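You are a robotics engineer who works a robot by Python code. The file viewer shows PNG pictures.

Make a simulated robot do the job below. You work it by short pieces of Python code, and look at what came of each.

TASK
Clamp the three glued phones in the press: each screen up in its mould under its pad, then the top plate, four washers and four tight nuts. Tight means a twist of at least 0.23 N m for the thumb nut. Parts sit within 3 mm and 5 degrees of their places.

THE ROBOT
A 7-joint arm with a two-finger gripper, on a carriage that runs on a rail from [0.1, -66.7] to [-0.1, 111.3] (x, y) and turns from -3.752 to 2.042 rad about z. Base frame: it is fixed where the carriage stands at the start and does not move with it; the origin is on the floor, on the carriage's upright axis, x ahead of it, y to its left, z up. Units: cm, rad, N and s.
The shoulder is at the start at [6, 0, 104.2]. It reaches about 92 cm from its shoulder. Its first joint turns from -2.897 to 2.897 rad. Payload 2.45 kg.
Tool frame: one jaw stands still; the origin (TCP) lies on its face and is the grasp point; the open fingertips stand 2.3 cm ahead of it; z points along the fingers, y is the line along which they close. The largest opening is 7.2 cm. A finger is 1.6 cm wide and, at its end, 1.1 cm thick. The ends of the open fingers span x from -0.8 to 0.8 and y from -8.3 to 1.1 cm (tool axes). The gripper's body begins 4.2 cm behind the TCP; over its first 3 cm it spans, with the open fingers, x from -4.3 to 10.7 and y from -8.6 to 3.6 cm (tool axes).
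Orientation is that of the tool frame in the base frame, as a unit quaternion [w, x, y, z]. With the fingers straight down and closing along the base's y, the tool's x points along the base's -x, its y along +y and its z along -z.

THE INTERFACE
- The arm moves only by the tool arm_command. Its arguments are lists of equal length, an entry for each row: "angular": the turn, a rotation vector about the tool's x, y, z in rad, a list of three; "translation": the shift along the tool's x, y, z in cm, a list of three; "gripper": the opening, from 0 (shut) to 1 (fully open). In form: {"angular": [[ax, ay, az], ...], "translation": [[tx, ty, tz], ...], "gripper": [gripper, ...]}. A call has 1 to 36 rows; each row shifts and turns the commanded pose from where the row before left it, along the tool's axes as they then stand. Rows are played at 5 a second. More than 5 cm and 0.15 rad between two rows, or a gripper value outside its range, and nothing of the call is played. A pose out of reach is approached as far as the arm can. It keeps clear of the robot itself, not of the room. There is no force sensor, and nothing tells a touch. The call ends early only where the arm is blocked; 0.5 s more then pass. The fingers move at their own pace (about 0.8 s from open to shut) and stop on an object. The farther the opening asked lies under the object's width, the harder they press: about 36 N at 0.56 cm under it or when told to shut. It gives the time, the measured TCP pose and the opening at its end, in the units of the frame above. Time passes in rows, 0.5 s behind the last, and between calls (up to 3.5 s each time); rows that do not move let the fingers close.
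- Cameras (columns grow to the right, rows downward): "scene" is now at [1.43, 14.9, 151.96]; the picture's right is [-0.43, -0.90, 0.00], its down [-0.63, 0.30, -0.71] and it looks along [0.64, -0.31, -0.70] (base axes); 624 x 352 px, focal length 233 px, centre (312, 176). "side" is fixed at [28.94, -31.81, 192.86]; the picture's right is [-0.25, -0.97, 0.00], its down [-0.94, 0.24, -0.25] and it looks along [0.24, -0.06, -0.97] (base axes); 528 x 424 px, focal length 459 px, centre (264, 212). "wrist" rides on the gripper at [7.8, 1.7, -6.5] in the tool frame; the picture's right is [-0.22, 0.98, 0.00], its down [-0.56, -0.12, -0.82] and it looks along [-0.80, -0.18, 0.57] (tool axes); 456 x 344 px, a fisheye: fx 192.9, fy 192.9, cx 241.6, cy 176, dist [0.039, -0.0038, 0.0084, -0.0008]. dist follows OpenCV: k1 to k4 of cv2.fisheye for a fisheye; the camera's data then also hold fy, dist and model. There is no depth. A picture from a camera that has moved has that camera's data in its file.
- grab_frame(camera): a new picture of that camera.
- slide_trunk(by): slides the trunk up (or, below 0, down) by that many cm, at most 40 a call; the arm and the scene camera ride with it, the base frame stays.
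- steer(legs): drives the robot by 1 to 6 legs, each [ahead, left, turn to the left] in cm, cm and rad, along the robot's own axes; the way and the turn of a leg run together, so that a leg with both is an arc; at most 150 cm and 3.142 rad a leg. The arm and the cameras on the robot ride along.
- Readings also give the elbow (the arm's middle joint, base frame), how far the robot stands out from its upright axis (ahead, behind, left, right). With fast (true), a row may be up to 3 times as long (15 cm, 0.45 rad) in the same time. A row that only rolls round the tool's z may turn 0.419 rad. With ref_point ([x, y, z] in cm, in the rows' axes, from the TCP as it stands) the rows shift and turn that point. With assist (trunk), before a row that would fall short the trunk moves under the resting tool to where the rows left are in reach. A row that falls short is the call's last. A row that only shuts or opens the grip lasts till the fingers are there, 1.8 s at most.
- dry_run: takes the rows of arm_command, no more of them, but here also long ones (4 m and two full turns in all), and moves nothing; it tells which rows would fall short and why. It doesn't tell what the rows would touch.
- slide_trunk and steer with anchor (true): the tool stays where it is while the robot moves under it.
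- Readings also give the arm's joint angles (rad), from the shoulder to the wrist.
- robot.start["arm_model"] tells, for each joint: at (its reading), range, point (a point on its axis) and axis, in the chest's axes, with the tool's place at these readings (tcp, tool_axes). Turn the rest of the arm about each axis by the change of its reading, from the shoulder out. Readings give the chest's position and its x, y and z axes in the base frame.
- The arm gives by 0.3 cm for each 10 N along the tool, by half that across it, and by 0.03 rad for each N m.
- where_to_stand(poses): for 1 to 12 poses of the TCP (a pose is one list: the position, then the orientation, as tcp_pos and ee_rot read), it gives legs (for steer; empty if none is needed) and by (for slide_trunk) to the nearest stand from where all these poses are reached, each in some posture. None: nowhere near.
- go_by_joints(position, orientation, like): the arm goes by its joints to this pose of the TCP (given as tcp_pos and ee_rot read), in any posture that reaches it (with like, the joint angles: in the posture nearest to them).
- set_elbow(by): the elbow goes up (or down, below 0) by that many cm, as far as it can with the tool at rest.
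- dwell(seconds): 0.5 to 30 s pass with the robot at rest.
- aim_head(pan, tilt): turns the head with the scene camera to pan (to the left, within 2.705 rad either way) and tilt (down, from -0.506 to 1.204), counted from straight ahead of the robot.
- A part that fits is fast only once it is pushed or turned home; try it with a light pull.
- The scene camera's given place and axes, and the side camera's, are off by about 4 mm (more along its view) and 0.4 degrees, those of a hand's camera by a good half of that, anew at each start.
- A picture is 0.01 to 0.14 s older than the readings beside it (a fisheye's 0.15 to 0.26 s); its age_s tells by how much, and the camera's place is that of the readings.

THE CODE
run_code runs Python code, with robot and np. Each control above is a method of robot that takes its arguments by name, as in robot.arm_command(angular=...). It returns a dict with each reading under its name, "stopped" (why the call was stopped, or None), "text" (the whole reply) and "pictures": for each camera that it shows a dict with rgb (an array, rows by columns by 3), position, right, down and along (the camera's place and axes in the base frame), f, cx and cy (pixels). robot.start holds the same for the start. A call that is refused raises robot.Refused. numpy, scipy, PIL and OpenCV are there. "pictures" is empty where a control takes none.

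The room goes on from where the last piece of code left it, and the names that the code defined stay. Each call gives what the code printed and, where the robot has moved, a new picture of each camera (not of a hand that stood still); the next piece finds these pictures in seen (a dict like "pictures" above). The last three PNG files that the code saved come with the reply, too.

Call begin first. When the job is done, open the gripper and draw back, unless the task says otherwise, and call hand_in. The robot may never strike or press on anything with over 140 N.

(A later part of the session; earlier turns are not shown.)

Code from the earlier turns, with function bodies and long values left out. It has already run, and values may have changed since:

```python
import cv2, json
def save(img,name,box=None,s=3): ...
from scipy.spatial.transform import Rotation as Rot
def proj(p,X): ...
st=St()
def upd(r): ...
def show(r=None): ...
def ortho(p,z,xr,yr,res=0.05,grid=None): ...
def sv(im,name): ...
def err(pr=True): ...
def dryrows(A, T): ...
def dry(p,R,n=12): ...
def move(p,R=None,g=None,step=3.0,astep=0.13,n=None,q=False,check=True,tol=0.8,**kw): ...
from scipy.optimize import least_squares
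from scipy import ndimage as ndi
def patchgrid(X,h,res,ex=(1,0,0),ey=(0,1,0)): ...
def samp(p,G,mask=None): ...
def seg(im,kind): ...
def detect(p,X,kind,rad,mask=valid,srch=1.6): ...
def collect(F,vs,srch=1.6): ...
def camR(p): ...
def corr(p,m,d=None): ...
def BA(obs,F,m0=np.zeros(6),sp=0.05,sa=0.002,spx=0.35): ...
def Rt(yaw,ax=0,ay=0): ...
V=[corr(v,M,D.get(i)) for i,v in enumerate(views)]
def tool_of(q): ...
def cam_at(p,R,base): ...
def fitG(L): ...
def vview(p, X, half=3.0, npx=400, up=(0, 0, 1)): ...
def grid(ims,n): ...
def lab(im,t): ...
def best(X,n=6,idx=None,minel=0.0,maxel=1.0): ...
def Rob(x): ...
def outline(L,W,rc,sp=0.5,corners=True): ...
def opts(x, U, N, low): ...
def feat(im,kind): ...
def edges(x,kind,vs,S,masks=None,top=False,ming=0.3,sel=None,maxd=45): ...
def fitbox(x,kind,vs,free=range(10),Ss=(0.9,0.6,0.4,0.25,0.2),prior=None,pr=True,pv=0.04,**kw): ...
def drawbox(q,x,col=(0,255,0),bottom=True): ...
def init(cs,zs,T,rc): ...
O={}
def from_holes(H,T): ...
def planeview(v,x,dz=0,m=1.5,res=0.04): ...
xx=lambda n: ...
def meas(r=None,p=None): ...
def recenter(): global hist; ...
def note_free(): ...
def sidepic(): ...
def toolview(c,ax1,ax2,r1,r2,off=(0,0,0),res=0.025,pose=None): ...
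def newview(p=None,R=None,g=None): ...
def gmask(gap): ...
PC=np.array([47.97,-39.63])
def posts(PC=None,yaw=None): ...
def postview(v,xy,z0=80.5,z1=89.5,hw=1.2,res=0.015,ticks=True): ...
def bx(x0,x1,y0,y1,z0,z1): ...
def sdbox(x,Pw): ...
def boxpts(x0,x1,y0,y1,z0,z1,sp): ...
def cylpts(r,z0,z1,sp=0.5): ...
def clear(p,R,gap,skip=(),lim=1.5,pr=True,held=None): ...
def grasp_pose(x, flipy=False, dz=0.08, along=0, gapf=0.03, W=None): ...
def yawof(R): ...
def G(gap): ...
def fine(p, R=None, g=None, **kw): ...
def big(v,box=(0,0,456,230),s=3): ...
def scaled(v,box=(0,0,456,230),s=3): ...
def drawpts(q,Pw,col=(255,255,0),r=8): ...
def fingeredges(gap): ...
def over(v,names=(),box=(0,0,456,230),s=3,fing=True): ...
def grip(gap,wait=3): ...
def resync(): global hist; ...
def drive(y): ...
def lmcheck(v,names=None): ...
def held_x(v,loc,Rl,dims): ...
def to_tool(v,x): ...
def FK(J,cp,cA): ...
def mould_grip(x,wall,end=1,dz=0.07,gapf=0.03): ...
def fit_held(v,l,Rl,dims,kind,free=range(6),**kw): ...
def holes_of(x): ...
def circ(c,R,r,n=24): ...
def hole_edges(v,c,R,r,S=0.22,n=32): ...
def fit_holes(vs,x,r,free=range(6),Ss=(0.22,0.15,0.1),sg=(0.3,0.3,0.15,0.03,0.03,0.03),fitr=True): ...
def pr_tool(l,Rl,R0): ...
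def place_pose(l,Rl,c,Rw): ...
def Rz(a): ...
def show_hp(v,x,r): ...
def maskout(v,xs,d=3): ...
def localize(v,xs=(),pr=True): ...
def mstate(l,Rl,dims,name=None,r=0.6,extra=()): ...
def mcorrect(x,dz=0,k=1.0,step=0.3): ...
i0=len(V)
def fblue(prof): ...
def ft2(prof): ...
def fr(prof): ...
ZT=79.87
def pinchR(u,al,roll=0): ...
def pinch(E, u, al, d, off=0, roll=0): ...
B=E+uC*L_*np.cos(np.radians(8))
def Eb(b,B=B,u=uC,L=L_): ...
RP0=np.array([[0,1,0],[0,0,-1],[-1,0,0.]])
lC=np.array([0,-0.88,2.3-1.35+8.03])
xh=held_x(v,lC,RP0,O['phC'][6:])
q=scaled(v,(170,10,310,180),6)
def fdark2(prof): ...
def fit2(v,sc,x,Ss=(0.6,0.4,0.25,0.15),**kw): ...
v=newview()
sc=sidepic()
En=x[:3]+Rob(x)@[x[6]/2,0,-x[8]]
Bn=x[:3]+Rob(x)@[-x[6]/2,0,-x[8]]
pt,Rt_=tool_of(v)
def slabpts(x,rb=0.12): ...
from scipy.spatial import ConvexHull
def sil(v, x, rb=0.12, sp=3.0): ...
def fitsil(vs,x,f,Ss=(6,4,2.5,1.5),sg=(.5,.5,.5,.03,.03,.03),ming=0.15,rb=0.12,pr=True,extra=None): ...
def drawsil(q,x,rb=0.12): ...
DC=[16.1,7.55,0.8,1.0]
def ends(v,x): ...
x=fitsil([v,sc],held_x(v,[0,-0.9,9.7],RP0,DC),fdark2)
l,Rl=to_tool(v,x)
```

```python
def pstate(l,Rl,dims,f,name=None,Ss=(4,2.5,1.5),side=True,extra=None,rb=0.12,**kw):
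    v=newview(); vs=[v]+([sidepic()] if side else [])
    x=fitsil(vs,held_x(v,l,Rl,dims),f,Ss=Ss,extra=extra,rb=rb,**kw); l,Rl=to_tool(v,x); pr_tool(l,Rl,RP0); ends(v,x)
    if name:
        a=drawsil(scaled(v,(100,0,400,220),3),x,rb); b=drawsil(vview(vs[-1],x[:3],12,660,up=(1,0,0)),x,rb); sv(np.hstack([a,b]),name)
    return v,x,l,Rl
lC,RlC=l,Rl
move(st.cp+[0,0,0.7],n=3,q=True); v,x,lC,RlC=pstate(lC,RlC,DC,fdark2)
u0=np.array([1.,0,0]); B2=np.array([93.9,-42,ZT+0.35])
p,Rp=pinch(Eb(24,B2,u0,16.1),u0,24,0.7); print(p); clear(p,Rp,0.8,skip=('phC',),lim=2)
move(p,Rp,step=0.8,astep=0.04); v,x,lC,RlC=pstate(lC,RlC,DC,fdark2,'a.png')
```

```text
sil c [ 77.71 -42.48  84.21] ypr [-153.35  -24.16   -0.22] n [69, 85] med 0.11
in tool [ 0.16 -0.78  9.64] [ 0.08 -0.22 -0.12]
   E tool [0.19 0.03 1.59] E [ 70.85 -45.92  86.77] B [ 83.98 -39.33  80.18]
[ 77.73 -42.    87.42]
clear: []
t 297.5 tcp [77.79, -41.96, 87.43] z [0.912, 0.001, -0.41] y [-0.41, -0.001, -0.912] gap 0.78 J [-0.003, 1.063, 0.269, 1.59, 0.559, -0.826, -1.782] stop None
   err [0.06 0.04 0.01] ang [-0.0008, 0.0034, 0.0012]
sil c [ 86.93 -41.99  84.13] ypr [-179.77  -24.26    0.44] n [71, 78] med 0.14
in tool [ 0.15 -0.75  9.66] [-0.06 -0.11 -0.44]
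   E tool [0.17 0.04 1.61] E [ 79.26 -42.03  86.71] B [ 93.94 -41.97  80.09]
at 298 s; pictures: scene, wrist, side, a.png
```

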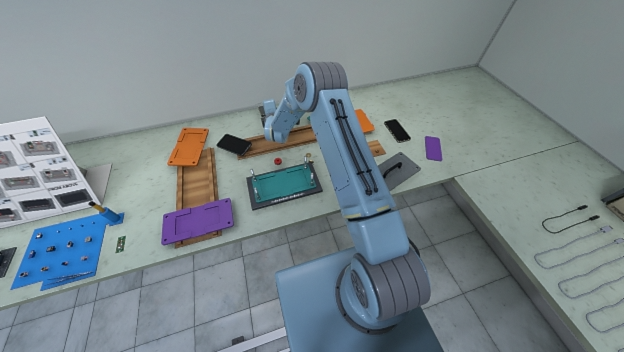

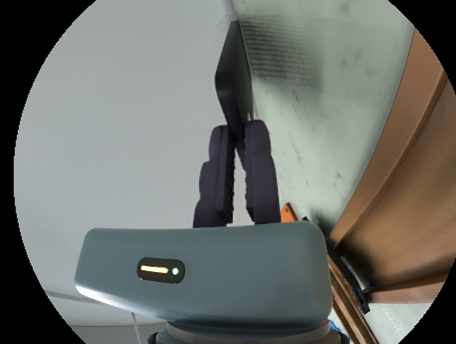

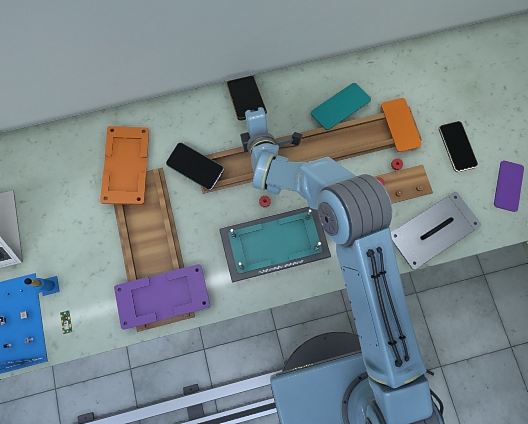

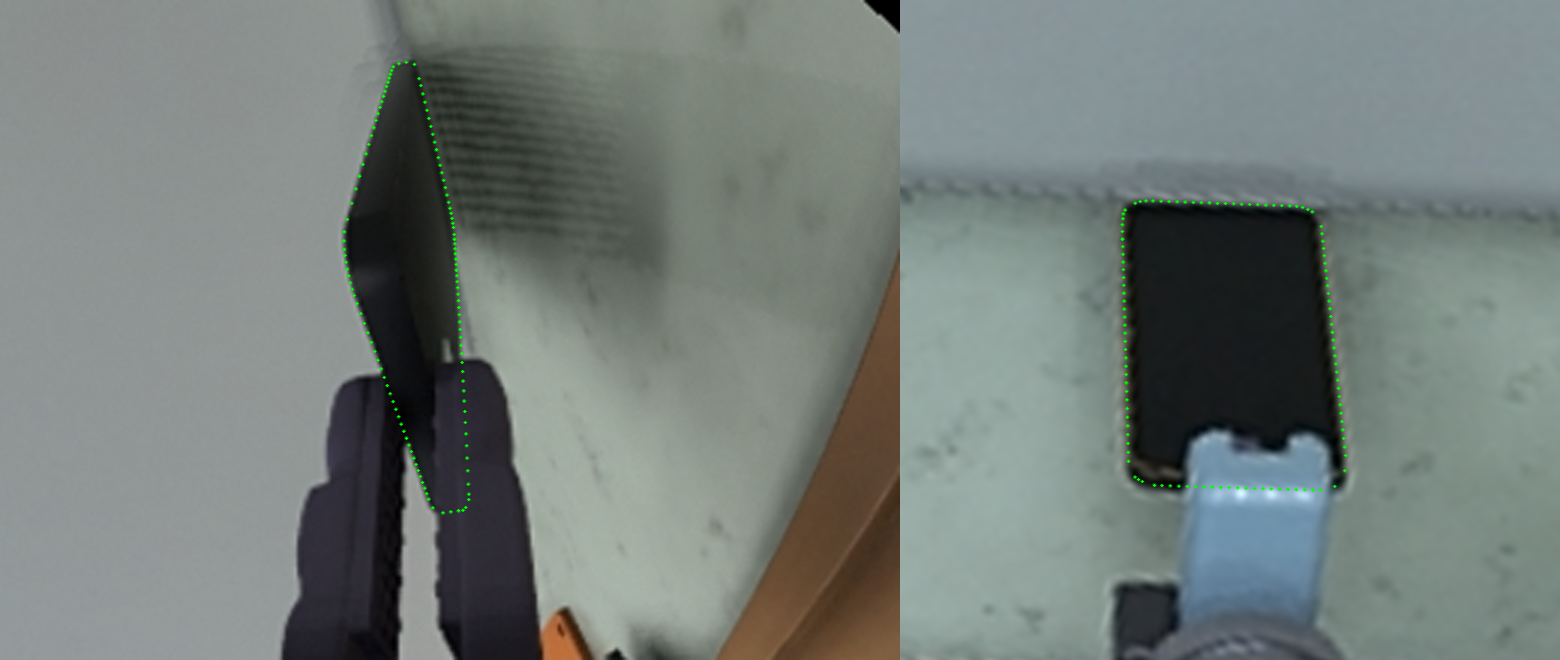

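```python
move(st.cp+[0.35,0,-0.15],n=2,q=True); v,x,lC,RlC=pstate(lC,RlC,DC,fdark2); err()
move(st.cp+[0.3,0,0],n=2,q=True); v,x,lC,RlC=pstate(lC,RlC,DC,fdark2); err()
move(st.cp+[0.25,0,0],n=2,q=True); v,x,lC,RlC=pstate(lC,RlC,DC,fdark2,'a.png'); err()
```

```text
sil c [ 87.18 -41.98  84.09] ypr [-179.61  -23.84    0.19] n [72, 78] med 0.17
in tool [ 0.12 -0.75  9.66] [-0.05 -0.16 -0.5 ]
   E tool [0.15 0.04 1.61] E [ 79.49 -42.04  86.61] B [ 94.22 -41.94  80.11]
   err [0.01 0.08 0.  ] ang [0.0043, -0.0041, 0.0011]
sil c [ 87.58 -42.08  84.03] ypr [-179.6   -23.93   -0.11] n [72, 77] med 0.12
in tool [ 0.15 -0.75  9.67] [-0.11 -0.16 -0.28]
   E tool [0.17 0.03 1.62] E [ 79.9  -42.14  86.57] B [ 94.61 -42.03  80.04]
   err [ 0.11  0.04 -0.05] ang [0.0043, -0.0017, 0.0011]
sil c [ 87.57 -42.03  84.03] ypr [-179.59  -23.8     0.02] n [70, 82] med 0.13
in tool [ 0.13 -0.75  9.67] [-0.05 -0.24 -0.37]
   E tool [0.17 0.04 1.62] E [ 79.88 -42.09  86.55] B [ 94.61 -41.98  80.05]
   err [-0.14  0.   -0.11] ang [0.0039, -0.0037, -0.0008]
at 302 s; pictures: scene, wrist, side, a.png
```

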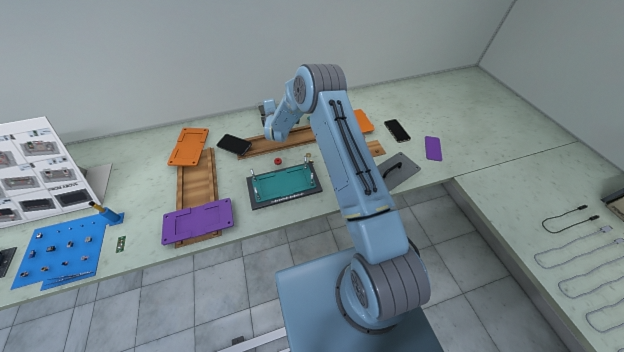

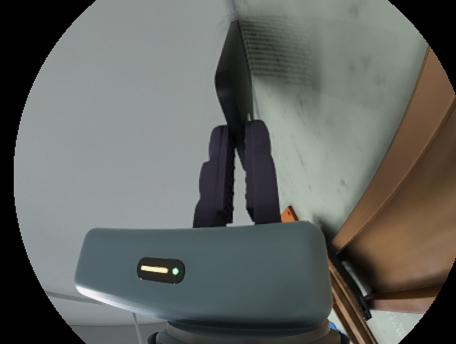

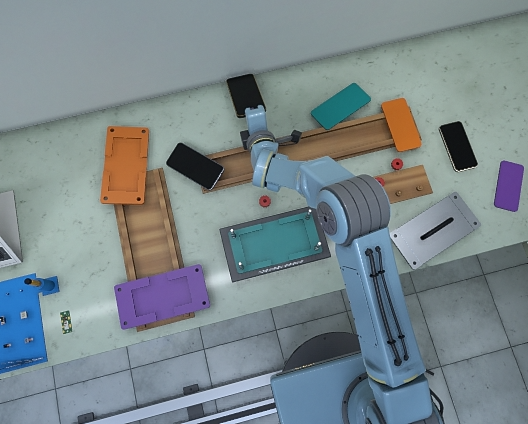

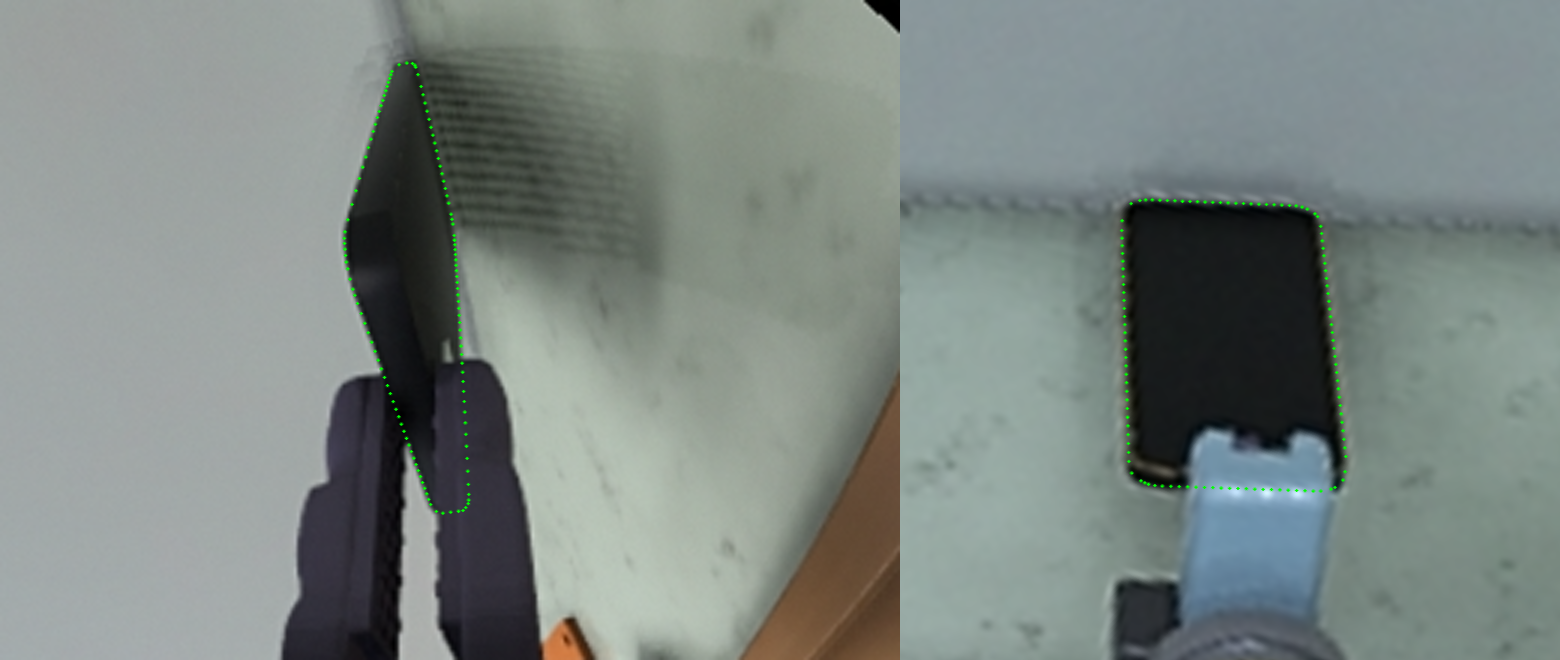

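```python
print(grip(1.15,2))
move(st.cp+st.cR[:,2]*1.05,n=5,q=True); err()
print(grip(0.0,4))
v,x,lC,RlC=pstate(lC-[0,0,1.15],RlC,DC,fdark2,Ss=(6,4,2.5,1.5))
move(st.cp+[-1.2,0,0.9],n=4,q=True); v,x,lC,RlC=pstate(lC,RlC,DC,fdark2,'a.png'); err(); note_free()
```

```text
1.22
   err [0.21 0.2  0.03] ang [0.0043, -0.0017, 0.0011]
0.8
sil c [ 87.65 -42.02  84.04] ypr [-179.83  -24.32   -0.03] n [71, 74] med 0.11
in tool [ 0.16 -0.73  8.39] [-0.27  0.04 -0.27]
   E tool [0.16 0.03 0.34] E [ 79.99 -42.04  86.63] B [ 94.66 -42.    80.  ]
sil c [ 86.56 -42.07  84.93] ypr [-180.04  -24.62    0.22] n [71, 71] med 0.16
in tool [ 0.09 -0.75  8.54] [-0.42  0.19 -0.38]
   E tool [ 0.07 -0.01  0.48] E [ 78.91 -42.07  87.55] B [ 93.55 -42.08  80.85]
   err [ 0.13  0.   -0.12] ang [0.0031, 0.0034, 0.0004]
at 307 s; pictures: scene, wrist, side, a.png
```

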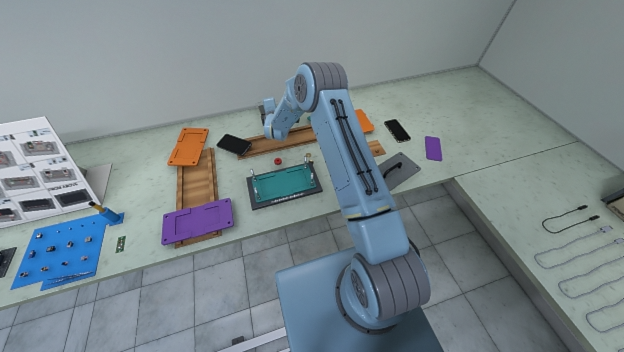

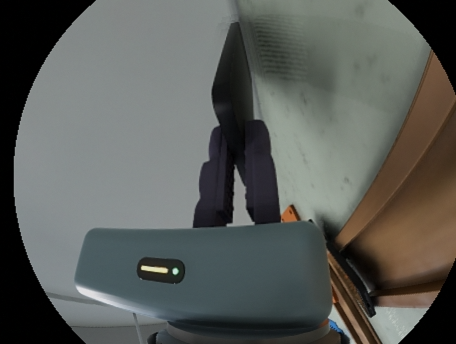

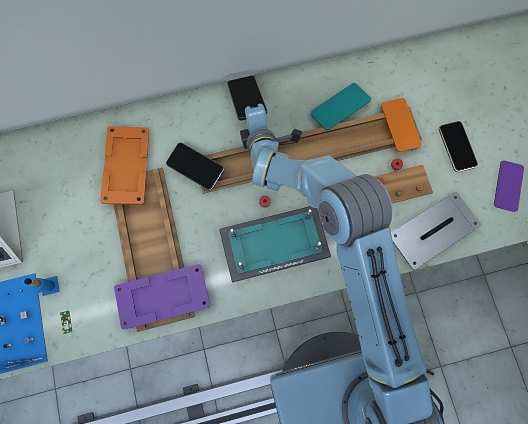

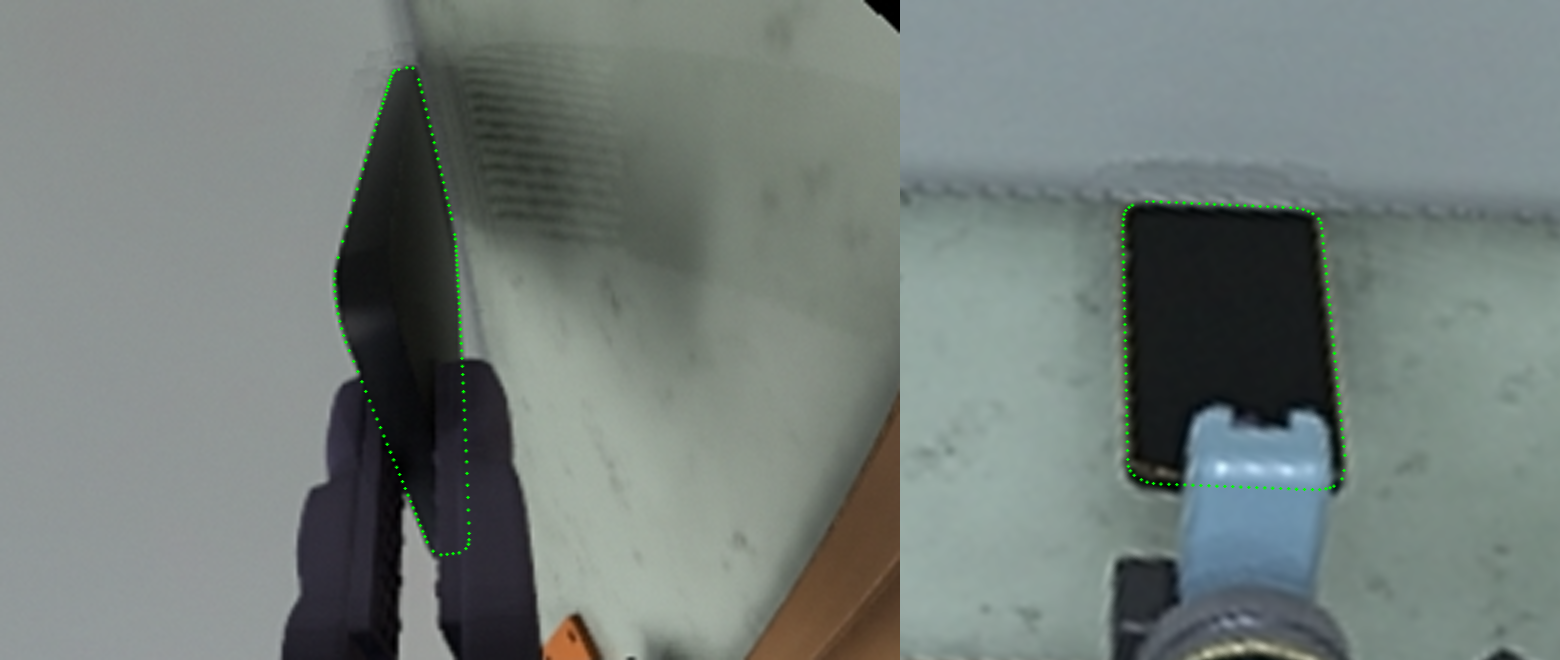

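```python
lC=np.array([0.12,-0.77,8.46]); RlC=RP0.copy()
uY=np.array([0,1.,0]); ZF=81.56; BW=np.array([PC[0],PC[1]+8.2-0.25,ZF])
def part_pose(Bp,u,b,l,Rl,dims):
    # tool pose that puts the held part's far bottom edge at Bp, pitched by b
    Rw=pinchR(u,b)@RP0; c=Bp+Rw@[dims[0]/2,0,dims[2]]; return place_pose(l,Rl,c,Rw)
O.pop('phC',None)
for b in (10,12,14,18):
    p,R=part_pose(BW,uY,b,lC,RlC,DC); print(b,p,end=' '); clear(p,R,0.8,lim=2.2)
for b,al,d in ((9.5,40,1.3),(6.1,55,0.6),(4.4,65,0.2)):
    p,R=pinch(Eb(b,BW+[0,.15,0],uY,16.1),uY,al,d); print(b,al,p,end=' '); clear(p,R,7.2,lim=1.5)
move(st.cp+[-8,0,12],step=2); note_free()
u45=np.array([1,1,0.])/2**.5
move([60,-52,102],pinchR(u45,24),step=2,astep=0.08); note_free()
drive(-65); print(st.cp)
p,R=part_pose(BW+[0,-1.5,11],uY,20,lC,RlC,DC); print(dry(p,R))
```

```text
10 [ 47.85 -47.93  84.46] clear: [(0.88, 'fix', 'mT'), (0.9, 'wrist', 'peg0'), (1.04, 'cam', 'w4'), (1.13, 'wrist', 'table'), (1.26, 'body', 'base'), (1.32, 'cam', 'n2'), (1.32, 'wrist', 'board'), (1.75, 'wrist', 'peg1'), (1.77, 'fix', 'base'), (1.87, 'cam', 'table')]
12 [ 47.85 -47.82  85.02] clear: [(1.2, 'cam', 'w4'), (1.38, 'fix', 'mT'), (1.79, 'wrist', 'peg0'), (1.95, 'body', 'base'), (1.99, 'cam', 'n2'), (2.14, 'wrist', 'table')]
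14 [ 47.85 -47.69  85.58] clear: [(1.7, 'cam', 'w4'), (1.87, 'fix', 'mT')]
18 [ 47.85 -47.37  86.69] clear: []
9.5 40 [ 47.97 -48.18  84.86] clear: [(0.46, 'fix', 'mT'), (1.34, 'fix', 'base')]
6.1 55 [ 47.97 -48.51  84.66] clear: [(0.08, 'fix', 'mT'), (0.96, 'fix', 'base'), (1.5, 'box', 'postNR')]
4.4 65 [ 47.97 -48.47  84.7 ] clear: [(0.09, 'fix', 'mT'), (0.97, 'fix', 'base'), (1.31, 'box', 'postNR'), (1.49, 'body', 'postFR'), (1.49, 'body', 'postNR')]
t 309.3 tcp [70.5, -42.07, 99.69] z [0.912, 0.002, -0.41] y [-0.41, 0.003, -0.912] gap 0.8 J [0.0, 0.71, 0.274, 1.909, 0.634, -0.794, -1.778] stop None
   err [ 0.1  -0.07 -0.04] ang [0.003, 0.003, 0.0004]
t 311.7 tcp [60.06, -51.9, 101.79] z [0.65, 0.641, -0.409] y [-0.288, -0.291, -0.913] gap 0.8 J [0.979, 0.833, 0.99, 2.082, -1.255, -0.405, -1.199] stop None
   err [ 0.06  0.1  -0.21] ang [-0.0048, -0.0015, -0.005]
robot [0.21, -64.79, 0.004] None
[ 60.1  -64.86 101.79]
every row is in reach
at 314 s; pictures: scene, wrist, side
```

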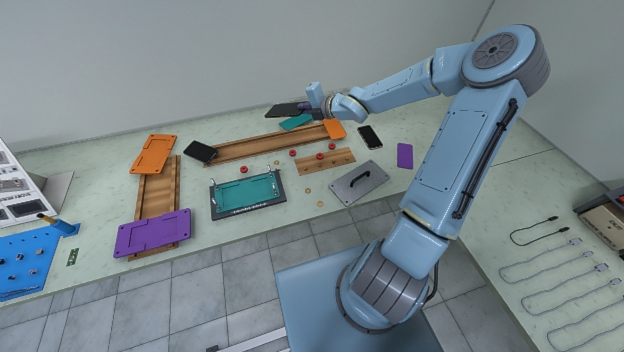

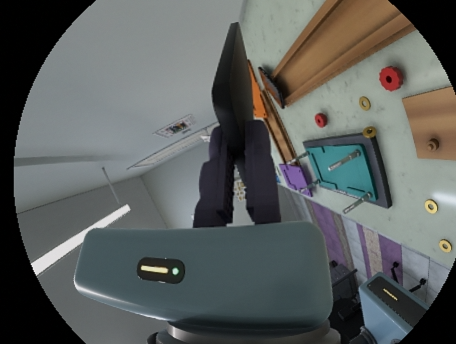

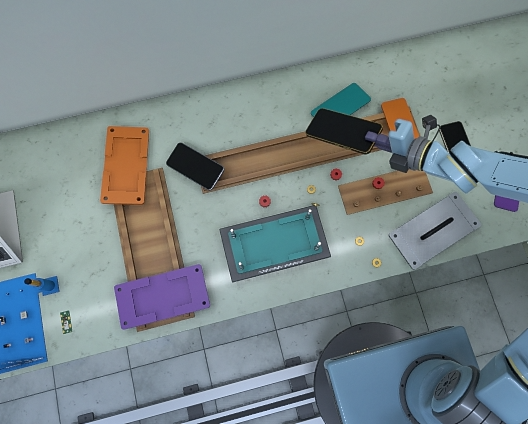

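```python
print(st.r['elbow']); r=upd(robot.set_elbow(by=10)); print(r['elbow']); show()
move(p,R,step=2,astep=0.08); note_free(); print(st.r['elbow'])
r=upd(robot.set_elbow(by=10)); print(r['elbow']); show()
v,x,l_,Rl_=pstate(lC,RlC,DC,fdark2,'a.png')
```

```text
[26.47, -89.29, 129.51]
[29.04, -77.91, 135.12]
t 315.7 tcp [60.11, -64.83, 101.8] z [0.643, 0.651, -0.404] y [-0.285, -0.287, -0.915] gap 0.8 J [0.572, 0.613, 0.387, 2.077, -1.121, -0.897, -0.881] stop None
t 318.4 tcp [47.97, -48.78, 98.12] z [0.003, 0.938, -0.345] y [-0.0, -0.345, -0.938] gap 0.8 J [0.398, 0.716, 0.483, 2.159, -1.525, -1.117, -0.86] stop None
   err [ 0.12 -0.1  -0.11] ang [-0.0036, -0.0005, -0.0028]
[33.7, -74.49, 132.45]
[33.8, -72.62, 133.12]
t 319.0 tcp [47.97, -48.64, 98.11] z [0.004, 0.939, -0.344] y [-0.002, -0.344, -0.939] gap 0.8 J [0.314, 0.689, 0.375, 2.161, -1.463, -1.203, -0.852] stop None
sil c [ 48.1  -40.5   95.98] ypr [-90.05 -20.4    0.14] n [72, 124] med 0.26
in tool [ 0.16 -0.74  8.45] [-0.29 -0.06 -0.11]
   E tool [0.17 0.02 0.39] E [ 48.1  -48.33  98.03] B [ 48.11 -33.24  92.42]
at 320 s; pictures: scene, wrist, side, a.png
```

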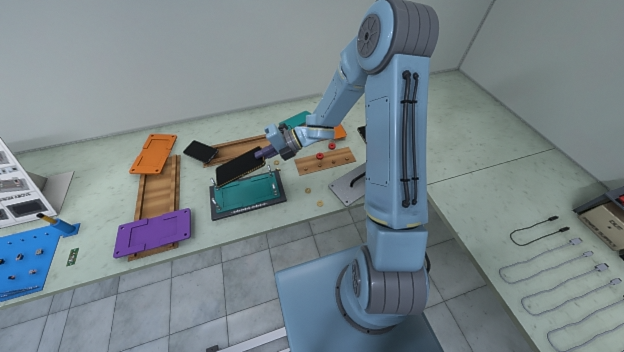

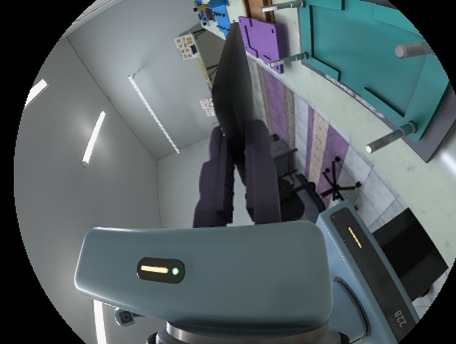

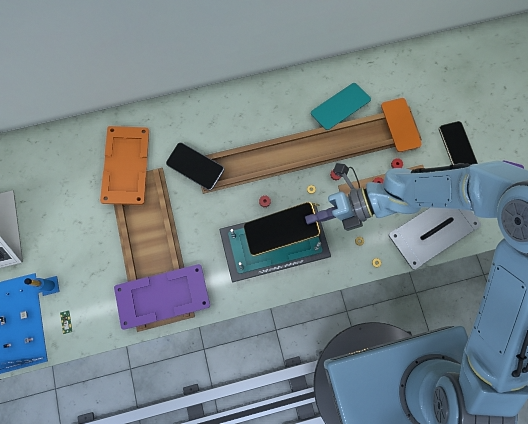

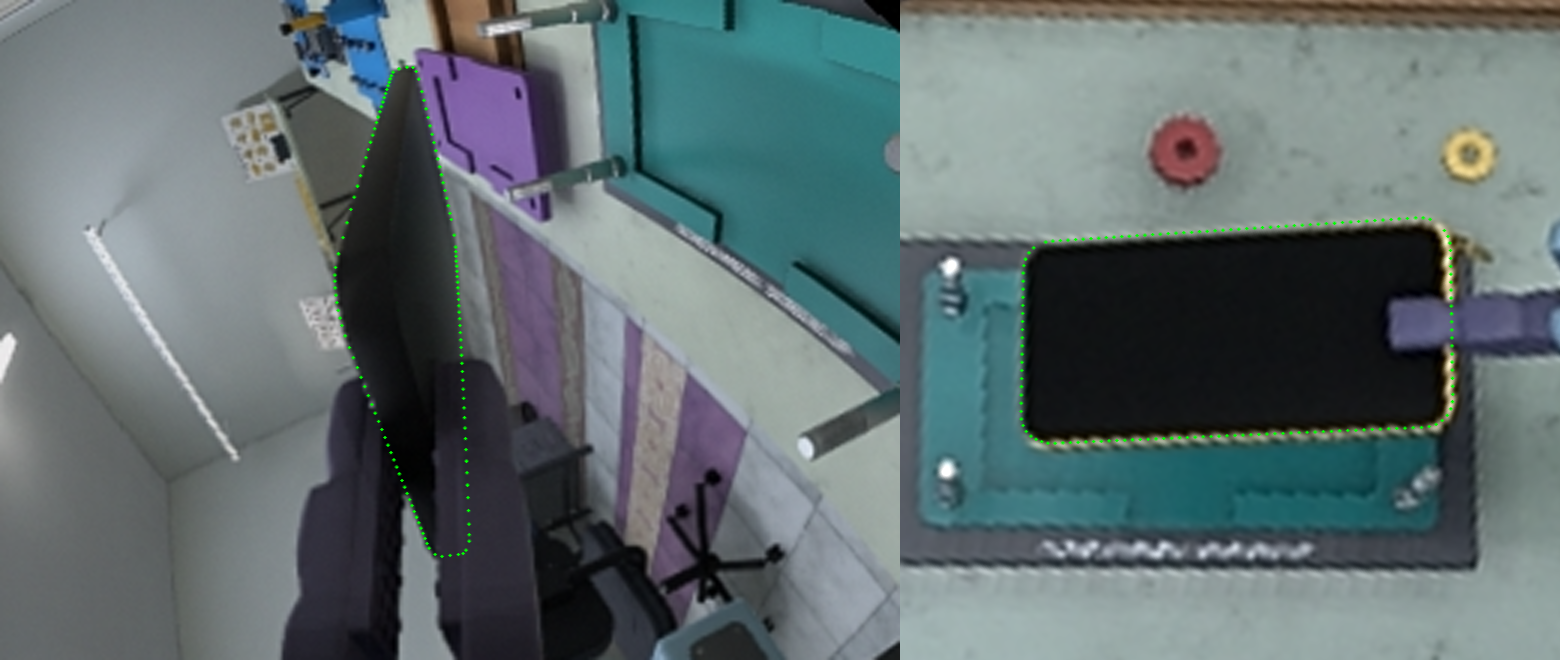

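```python
lC=np.array([0.12,-0.77,8.45])
p,R=part_pose(BW+[0,-0.3,9],uY,18,lC,RlC,DC); move(p,R,step=1,q=True)
p,R=part_pose(BW+[0,-0.3,4],uY,15,lC,RlC,DC); move(p,R,step=1,q=True); note_free()
p,R=part_pose(BW+[0,-0.15,1.0],uY,14,lC,RlC,DC); move(p,R,step=0.6); note_free(); print(st.r['elbow'])
def pocket(x,L,W,dep=0.48): return np.r_[x[:6],L,W,dep,0.02]
PKT=pocket(O['mT'],16.4,7.8)
def pshow(v,sc,x,pk,name):
    q=scaled(v,(160,0,400,220),3); q['rgb']=drawbox(q,x); q['rgb']=drawbox(q,pk,(255,255,0),False)
    s_=vview(sc,[*PC,82],12,800,up=(1,0,0)); s_['rgb']=drawbox(s_,x,bottom=False); s_['rgb']=drawbox(s_,pk,(255,255,0),False)
    sv(np.hstack([q['rgb'],s_['rgb'][70:730]]),name)
v=newview(); sc=sidepic(); x=held_x(v,lC,RlC,DC); print(x[:3],np.degrees(x[3:6])); ends(v,x)
xs=fitbox(np.r_[x[:6],15.89,7.38,0.8,0.95],'dark',[sc],free=[0,1,3],top=True,Ss=(0.4,0.3),pv=0.001,ming=0.15)
pshow(v,sc,x,PKT,'a.png')
```

```text
t 323.7 tcp [47.94, -47.79, 86.62] z [-0.004, 0.97, -0.244] y [0.002, -0.244, -0.97] gap 0.8 J [0.293, 1.031, 0.346, 2.091, -1.384, -1.22, -1.145] stop None
   err [0.09 0.04 0.04] ang [-0.0023, -0.0009, 0.0044]
[41.65, -74.2, 121.79]
[ 47.97 -39.41  85.31] [-89.73 -14.08  -0.01]
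   E tool [0.12 0.03 0.4 ] E [ 48.01 -47.42  86.5 ] B [ 47.94 -31.8   82.58]
c [ 47.83 -39.35  85.31] ypr [-90.18 -14.08  -0.01] LWT rc [15.89  7.38  0.8   0.95] n 79 views 1 med 0.22 inl 0.94
at 324 s; pictures: scene, wrist, side, a.png
```

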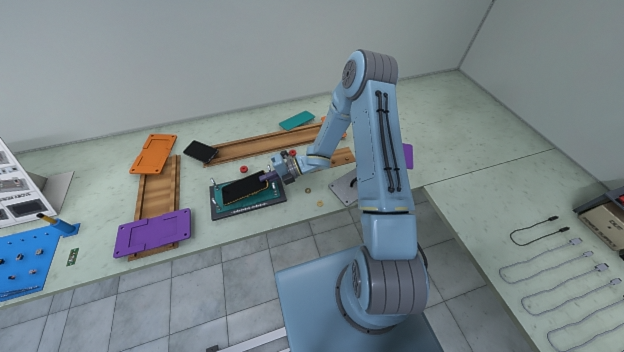

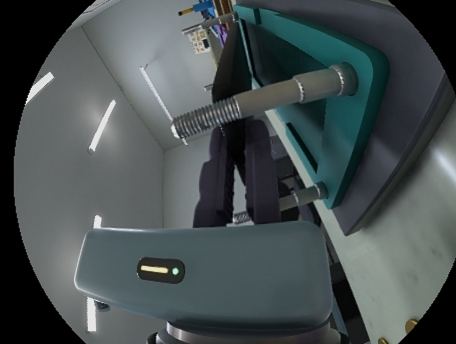

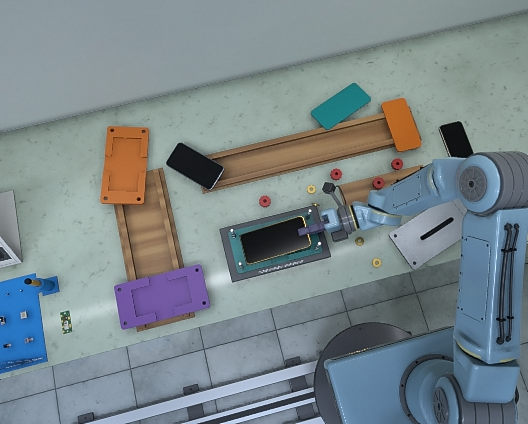

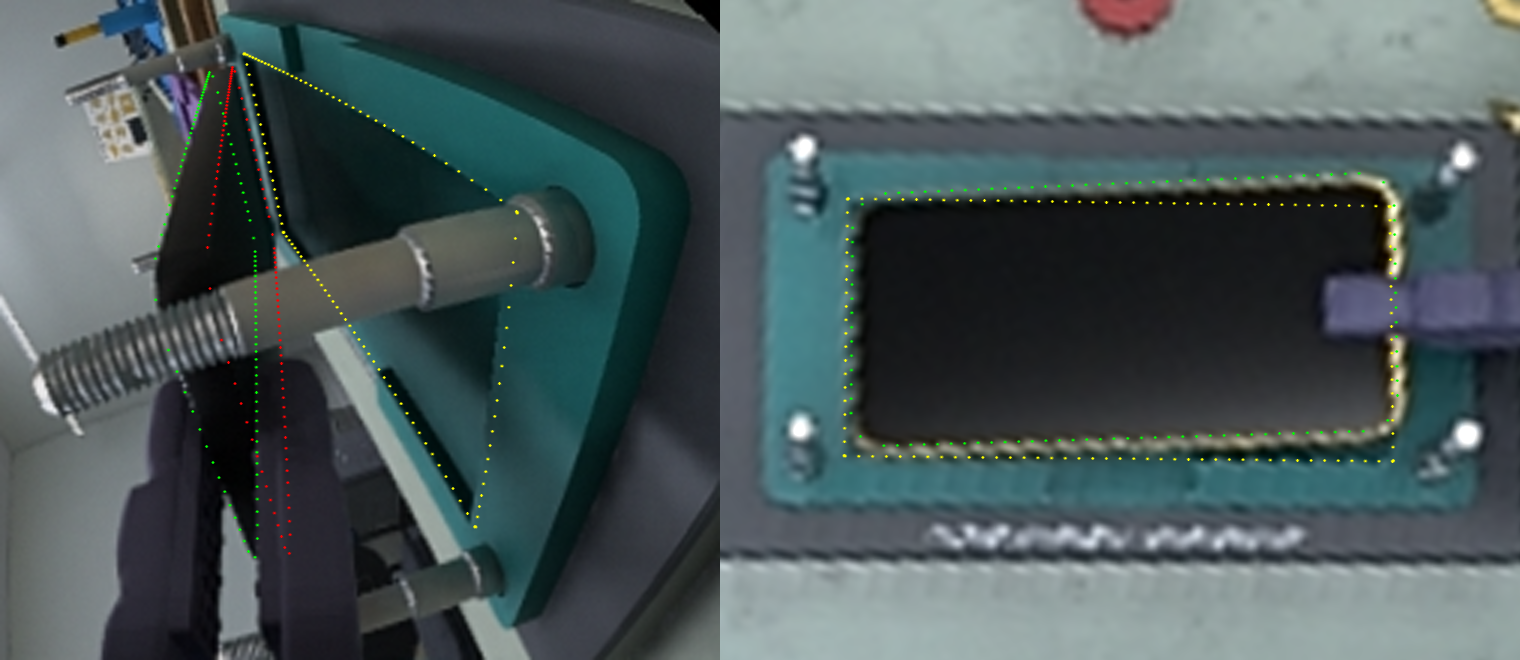

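```python
def side_off(sc,z=88.55):
    o=[]
    for xy in posts().values():
        Gd,A,Bb=patchgrid(np.r_[xy,z],0.7,0.03); im=samp(sc,Gd).astype(float).min(2); w_=np.clip(im-170,0,None)
        o.append([(A*w_).sum()/w_.sum(),(Bb*w_).sum()/w_.sum()] if w_.sum()>0 else [np.nan]*2)
    return np.array(o)
print(side_off(sc))
def rimprof(sc,x,a0,a1):
    R=Rob(x); b=np.arange(-4.6,4.6,0.02); a=np.linspace(a0,a1,40); A,Bb=np.meshgrid(a,b,indexing='ij')
    im=samp(sc,x[:3]+A[...,None]*R[:,0]+Bb[...,None]*R[:,1]).astype(float).mean(0)
    return b,im
import matplotlib; matplotlib.use('Agg'); import matplotlib.pyplot as plt
fig,ax=plt.subplots(2,1,figsize=(12,8))
for k,(a0,a1) in enumerate(((-6.5,-3),(2.5,6))):
    b,im=rimprof(sc,x,a0,a1); ax[k].plot(b,im[:,0],'r',b,im[:,1],'g',b,im[:,2],'b'); ax[k].grid(); ax[k].set_xticks(np.arange(-4.5,4.6,.5))
    print(a0,b[b<0][im[b<0,0].argmax()],b[b>0][im[b>0,0].argmax()])
plt.savefig('a.png'); print(Rob(x)[:,1])
```

```text
[[-0.06  0.  ]
 [-0.04  0.01]
 [-0.04  0.  ]
 [-0.03  0.01]]
Traceback (most recent call last):
  File "code56", line 13, in <module>
    import matplotlib; matplotlib.use('Agg'); import matplotlib.pyplot as plt
    ^^^^^^^^^^^^^^^^^
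ModuleNotFoundError: No module named 'matplotlib'
at 324 s; pictures: none, as the robot has not moved
```

```python
def rim(sc,x,spans=((-6.5,-3),(2.5,6))):
    out=[]
    for a0,a1 in spans:
        b,im=rimprof(sc,x,a0,a1); r_=im[:,0]; k1=(b<-3)&(b>-4.5); k2=(b>3)&(b<4.5)
        e=[b[k][r_[k].argmax()] for k in(k1,k2)]; out.append(np.mean(e)); print('  span',a0,a1,'rim',np.round(e,2),'peak',r_[k1].max().round(),r_[k2].max().round(),'centre',np.mean(e).round(3))
    return out
rim(sc,x); print(Rob(x)[:,:2].T)
b=np.arange(-9,9,0.02); R=Rob(x)
for lat in(-2,2):
    A,Bb=np.meshgrid(np.linspace(lat-.7,lat+.7,20),b,indexing='ij'); r_=samp(sc,x[:3]+Bb[...,None]*R[:,0]+A[...,None]*R[:,1]).astype(float).mean(0)[:,0]
    k1=(b<-7.4)&(b>-8.6); k2=(b>7.4)&(b<8.6); print([b[k][r_[k].argmax()].round(2) for k in(k1,k2)],r_[k1].max(),r_[k2].max())
```

```text
span -6.5 -3 rim [-3.94  3.76] peak 128.0 88.0 centre -0.09
  span 2.5 6 rim [-3.94  3.64] peak 136.0 115.0 centre -0.15
[[ 0.   -0.97  0.24]
 [ 1.    0.   -0.  ]]
[np.float64(-8.32), np.float64(8.06)] 81.2 214.45
[np.float64(-8.3), np.float64(8.06)] 83.25 223.35
at 324 s; pictures: none, as the robot has not moved
```

```python
move(st.cp+[0.06,0,-0.55],n=3,q=True); v=newview(); sc=sidepic(); x=held_x(v,lC,RlC,DC); ends(v,x); rim(sc,x)
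move(st.cp+[0.0,0,-0.45],n=3,q=True); v=newview(); sc=sidepic(); x=held_x(v,lC,RlC,DC); ends(v,x); rim(sc,x); err()
pshow(v,sc,x,PKT,'a.png'); save(v['rgb'],'b.png',(200,0,300,110),8)
```

```text
E tool [0.12 0.03 0.4 ] E [ 48.03 -47.51  85.94] B [ 47.97 -31.89  82.04]
  span -6.5 -3 rim [-3.96  3.76] peak 119.0 90.0 centre -0.1
  span 2.5 6 rim [-3.96  3.62] peak 133.0 117.0 centre -0.17
   E tool [0.12 0.03 0.4 ] E [ 47.95 -47.47  85.5 ] B [ 47.9  -31.83  81.7 ]
  span -6.5 -3 rim [-3.82  3.88] peak 116.0 91.0 centre 0.03
  span 2.5 6 rim [-3.82  3.76] peak 138.0 118.0 centre -0.03
   err [-0.02 -0.09  0.05] ang [0.0066, -0.0009, 0.0007]
at 327 s; pictures: scene, wrist, side, a.png, b.png
```

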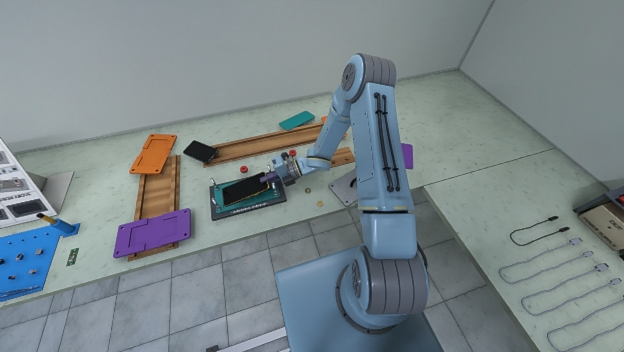

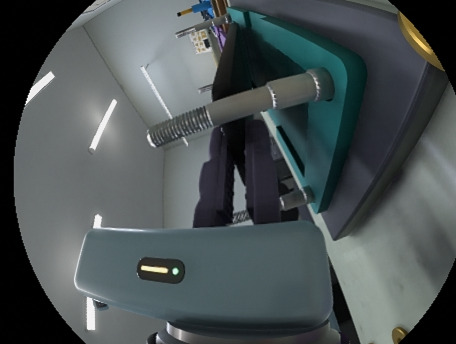

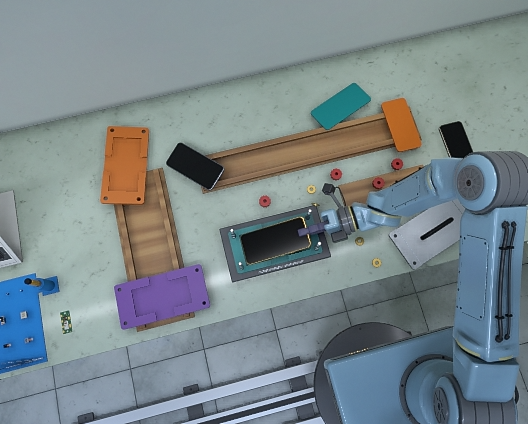

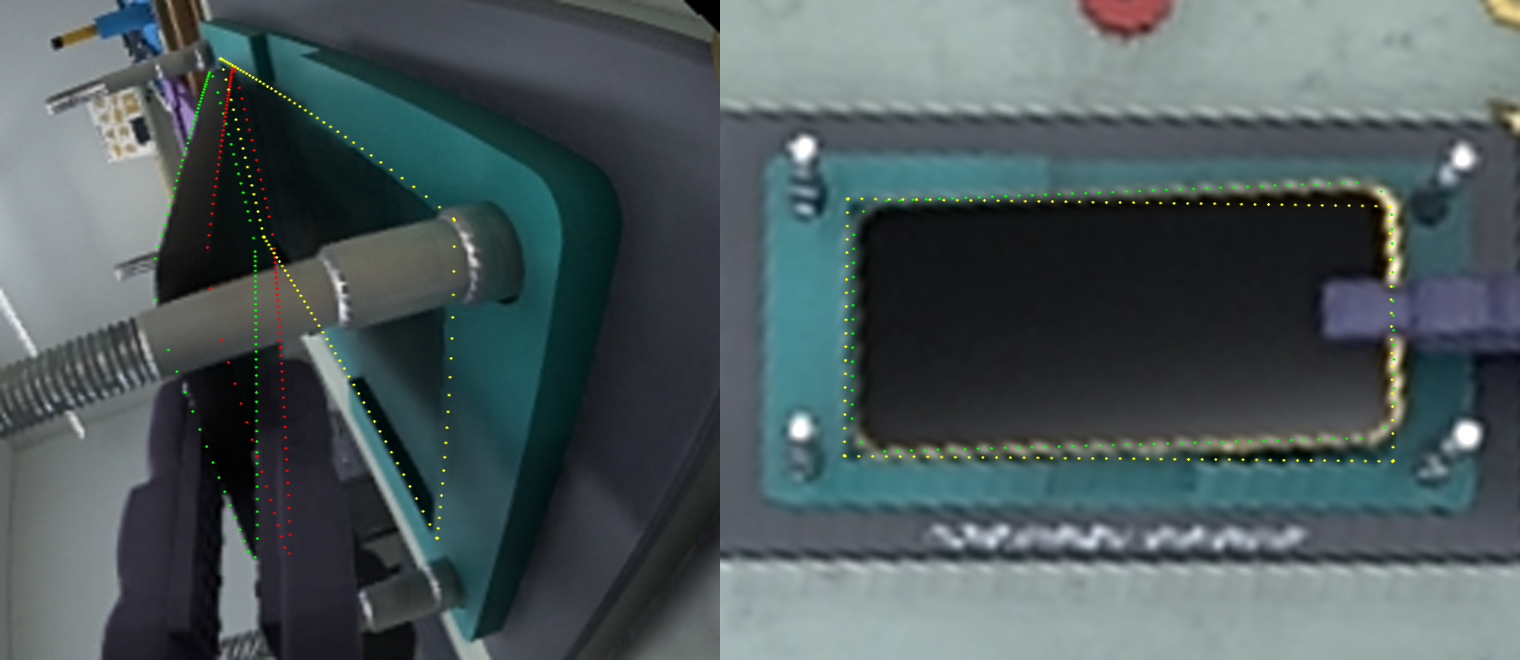

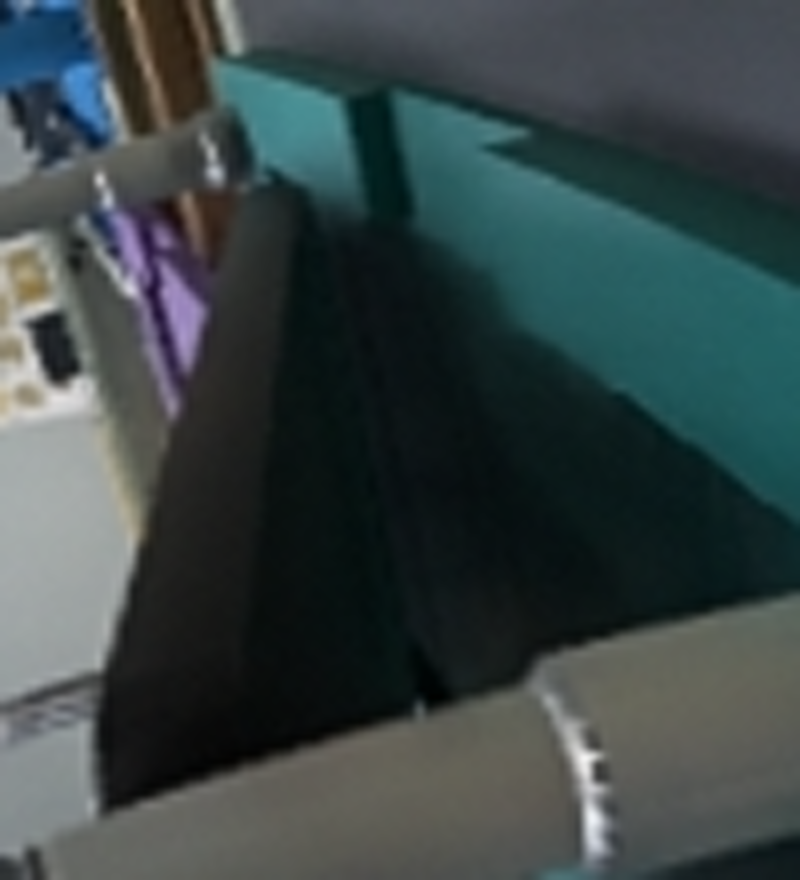

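```python
xk=st.cp[0]; BL=np.array([xk,-31.75,ZF])
move(st.cp+[0,0.05,-0.1],n=1,q=True); print(grip(3.5,4))
for b,al,d,gp in ((12.5,22,1.8,4.5),(11,31,1.6,6),(9.3,41,1.3,7.2)):
    p,R=pinch(Eb(b,BL,uY,16.1),uY,al,d); clear(p,R,gp,lim=1.0); move(p,R,g=G(gp),n=6,q=True)
v=newview(); sc=sidepic(); err()
def xpose(Bp,u,b,dims):
    Rw=pinchR(u,b)@RP0; return np.r_[Bp+Rw@[dims[0]/2,0,dims[2]],Rot.from_matrix(Rw).as_euler('ZYX'),dims]
x=xpose(np.r_[47.97,-31.7,ZF],uY,9.3,DC); rim(sc,x); pshow(v,sc,x,PKT,'a.png')
```

```text
3.5
clear: []
clear: [(0.78, 'fix', 'mT')]
clear: [(0.4, 'fix', 'mT')]
   err [ 0.05 -0.02  0.  ] ang [-0.0013, 0.0, 0.0]
  span -6.5 -3 rim [-3.8   3.84] peak 134.0 96.0 centre 0.02
  span 2.5 6 rim [-3.82  3.72] peak 173.0 121.0 centre -0.05
at 334 s; pictures: scene, wrist, side, a.png
```

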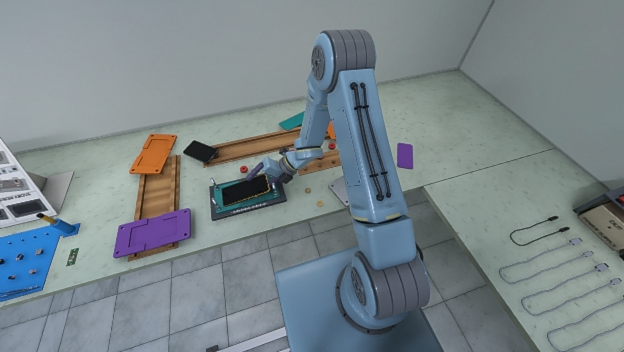

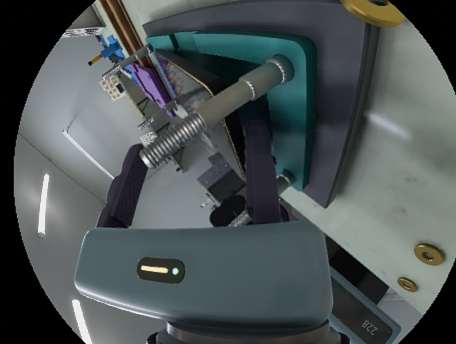

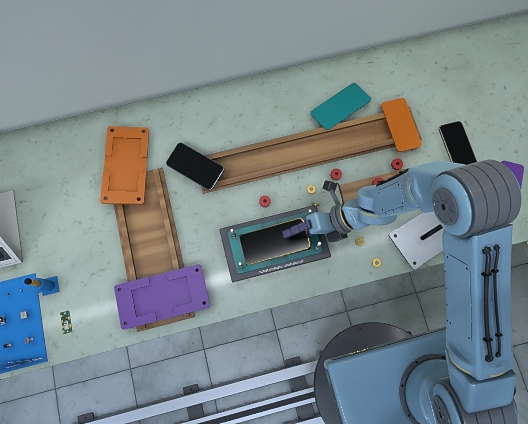

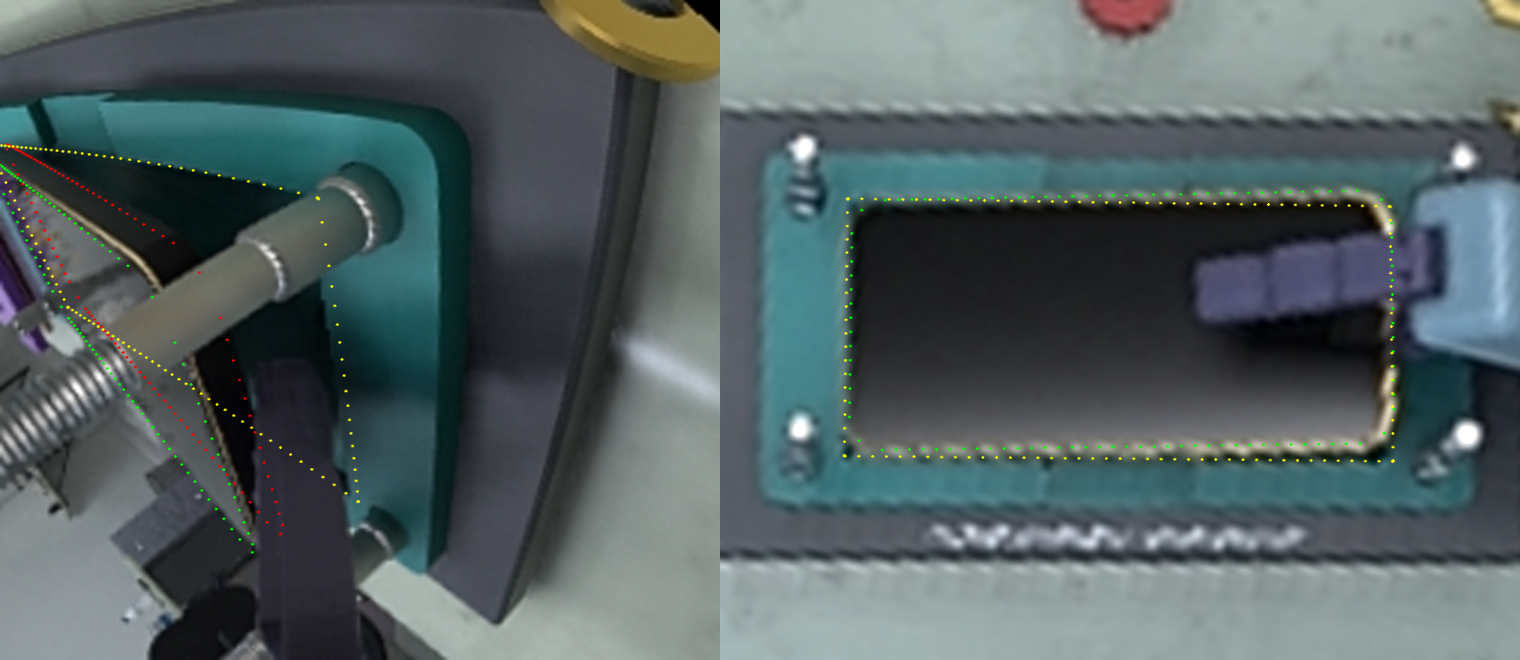

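```python
BL=np.array([xk+0.02,-31.52,ZF])
for b,al,d in ((7.3,50,0.85),(5.7,58,0.5),(4.6,66,0.3)):
    p,R=pinch(Eb(b,BL,uY,16.1),uY,al,d); clear(p,R,7.2,lim=1.0); move(p,R,n=6,q=True)
v=newview(); err(); a=big(v,(130,20,370,230),3)
move(st.cp+[0,-0.7,0],n=7,q=True); v=newview(); b=big(v,(130,20,370,230),3); sv(np.hstack([a,b]),'b.png')
move(st.cp-st.cR[:,2]*3+[0,0,1],step=1,q=True); v=newview(); sc=sidepic()
O['phC']=np.array([*PC,ZF+0.8,np.pi/2,0,0,*DC]); rim(sc,O['phC']); 
q=scaled(v,(60,0,380,220),3); q['rgb']=drawbox(q,O['phC']); sv(np.hstack([q['rgb'],vview(sc,[*PC,82],12,660,up=(1,0,0))['rgb']]),'a.png')
```

```text
clear: [(0.18, 'fix', 'mT')]
clear: [(0.09, 'fix', 'mT'), (0.97, 'fix', 'base')]
clear: [(0.07, 'fix', 'mT'), (0.95, 'fix', 'base')]
   err [-0.1   0.08  0.02] ang [0.0041, 0.0039, 0.0008]
  span -6.5 -3 rim [-3.82  3.82] peak 95.0 118.0 centre -0.0
  span 2.5 6 rim [-3.82  3.76] peak 97.0 166.0 centre -0.03
at 343 s; pictures: scene, wrist, side, b.png, a.png
```

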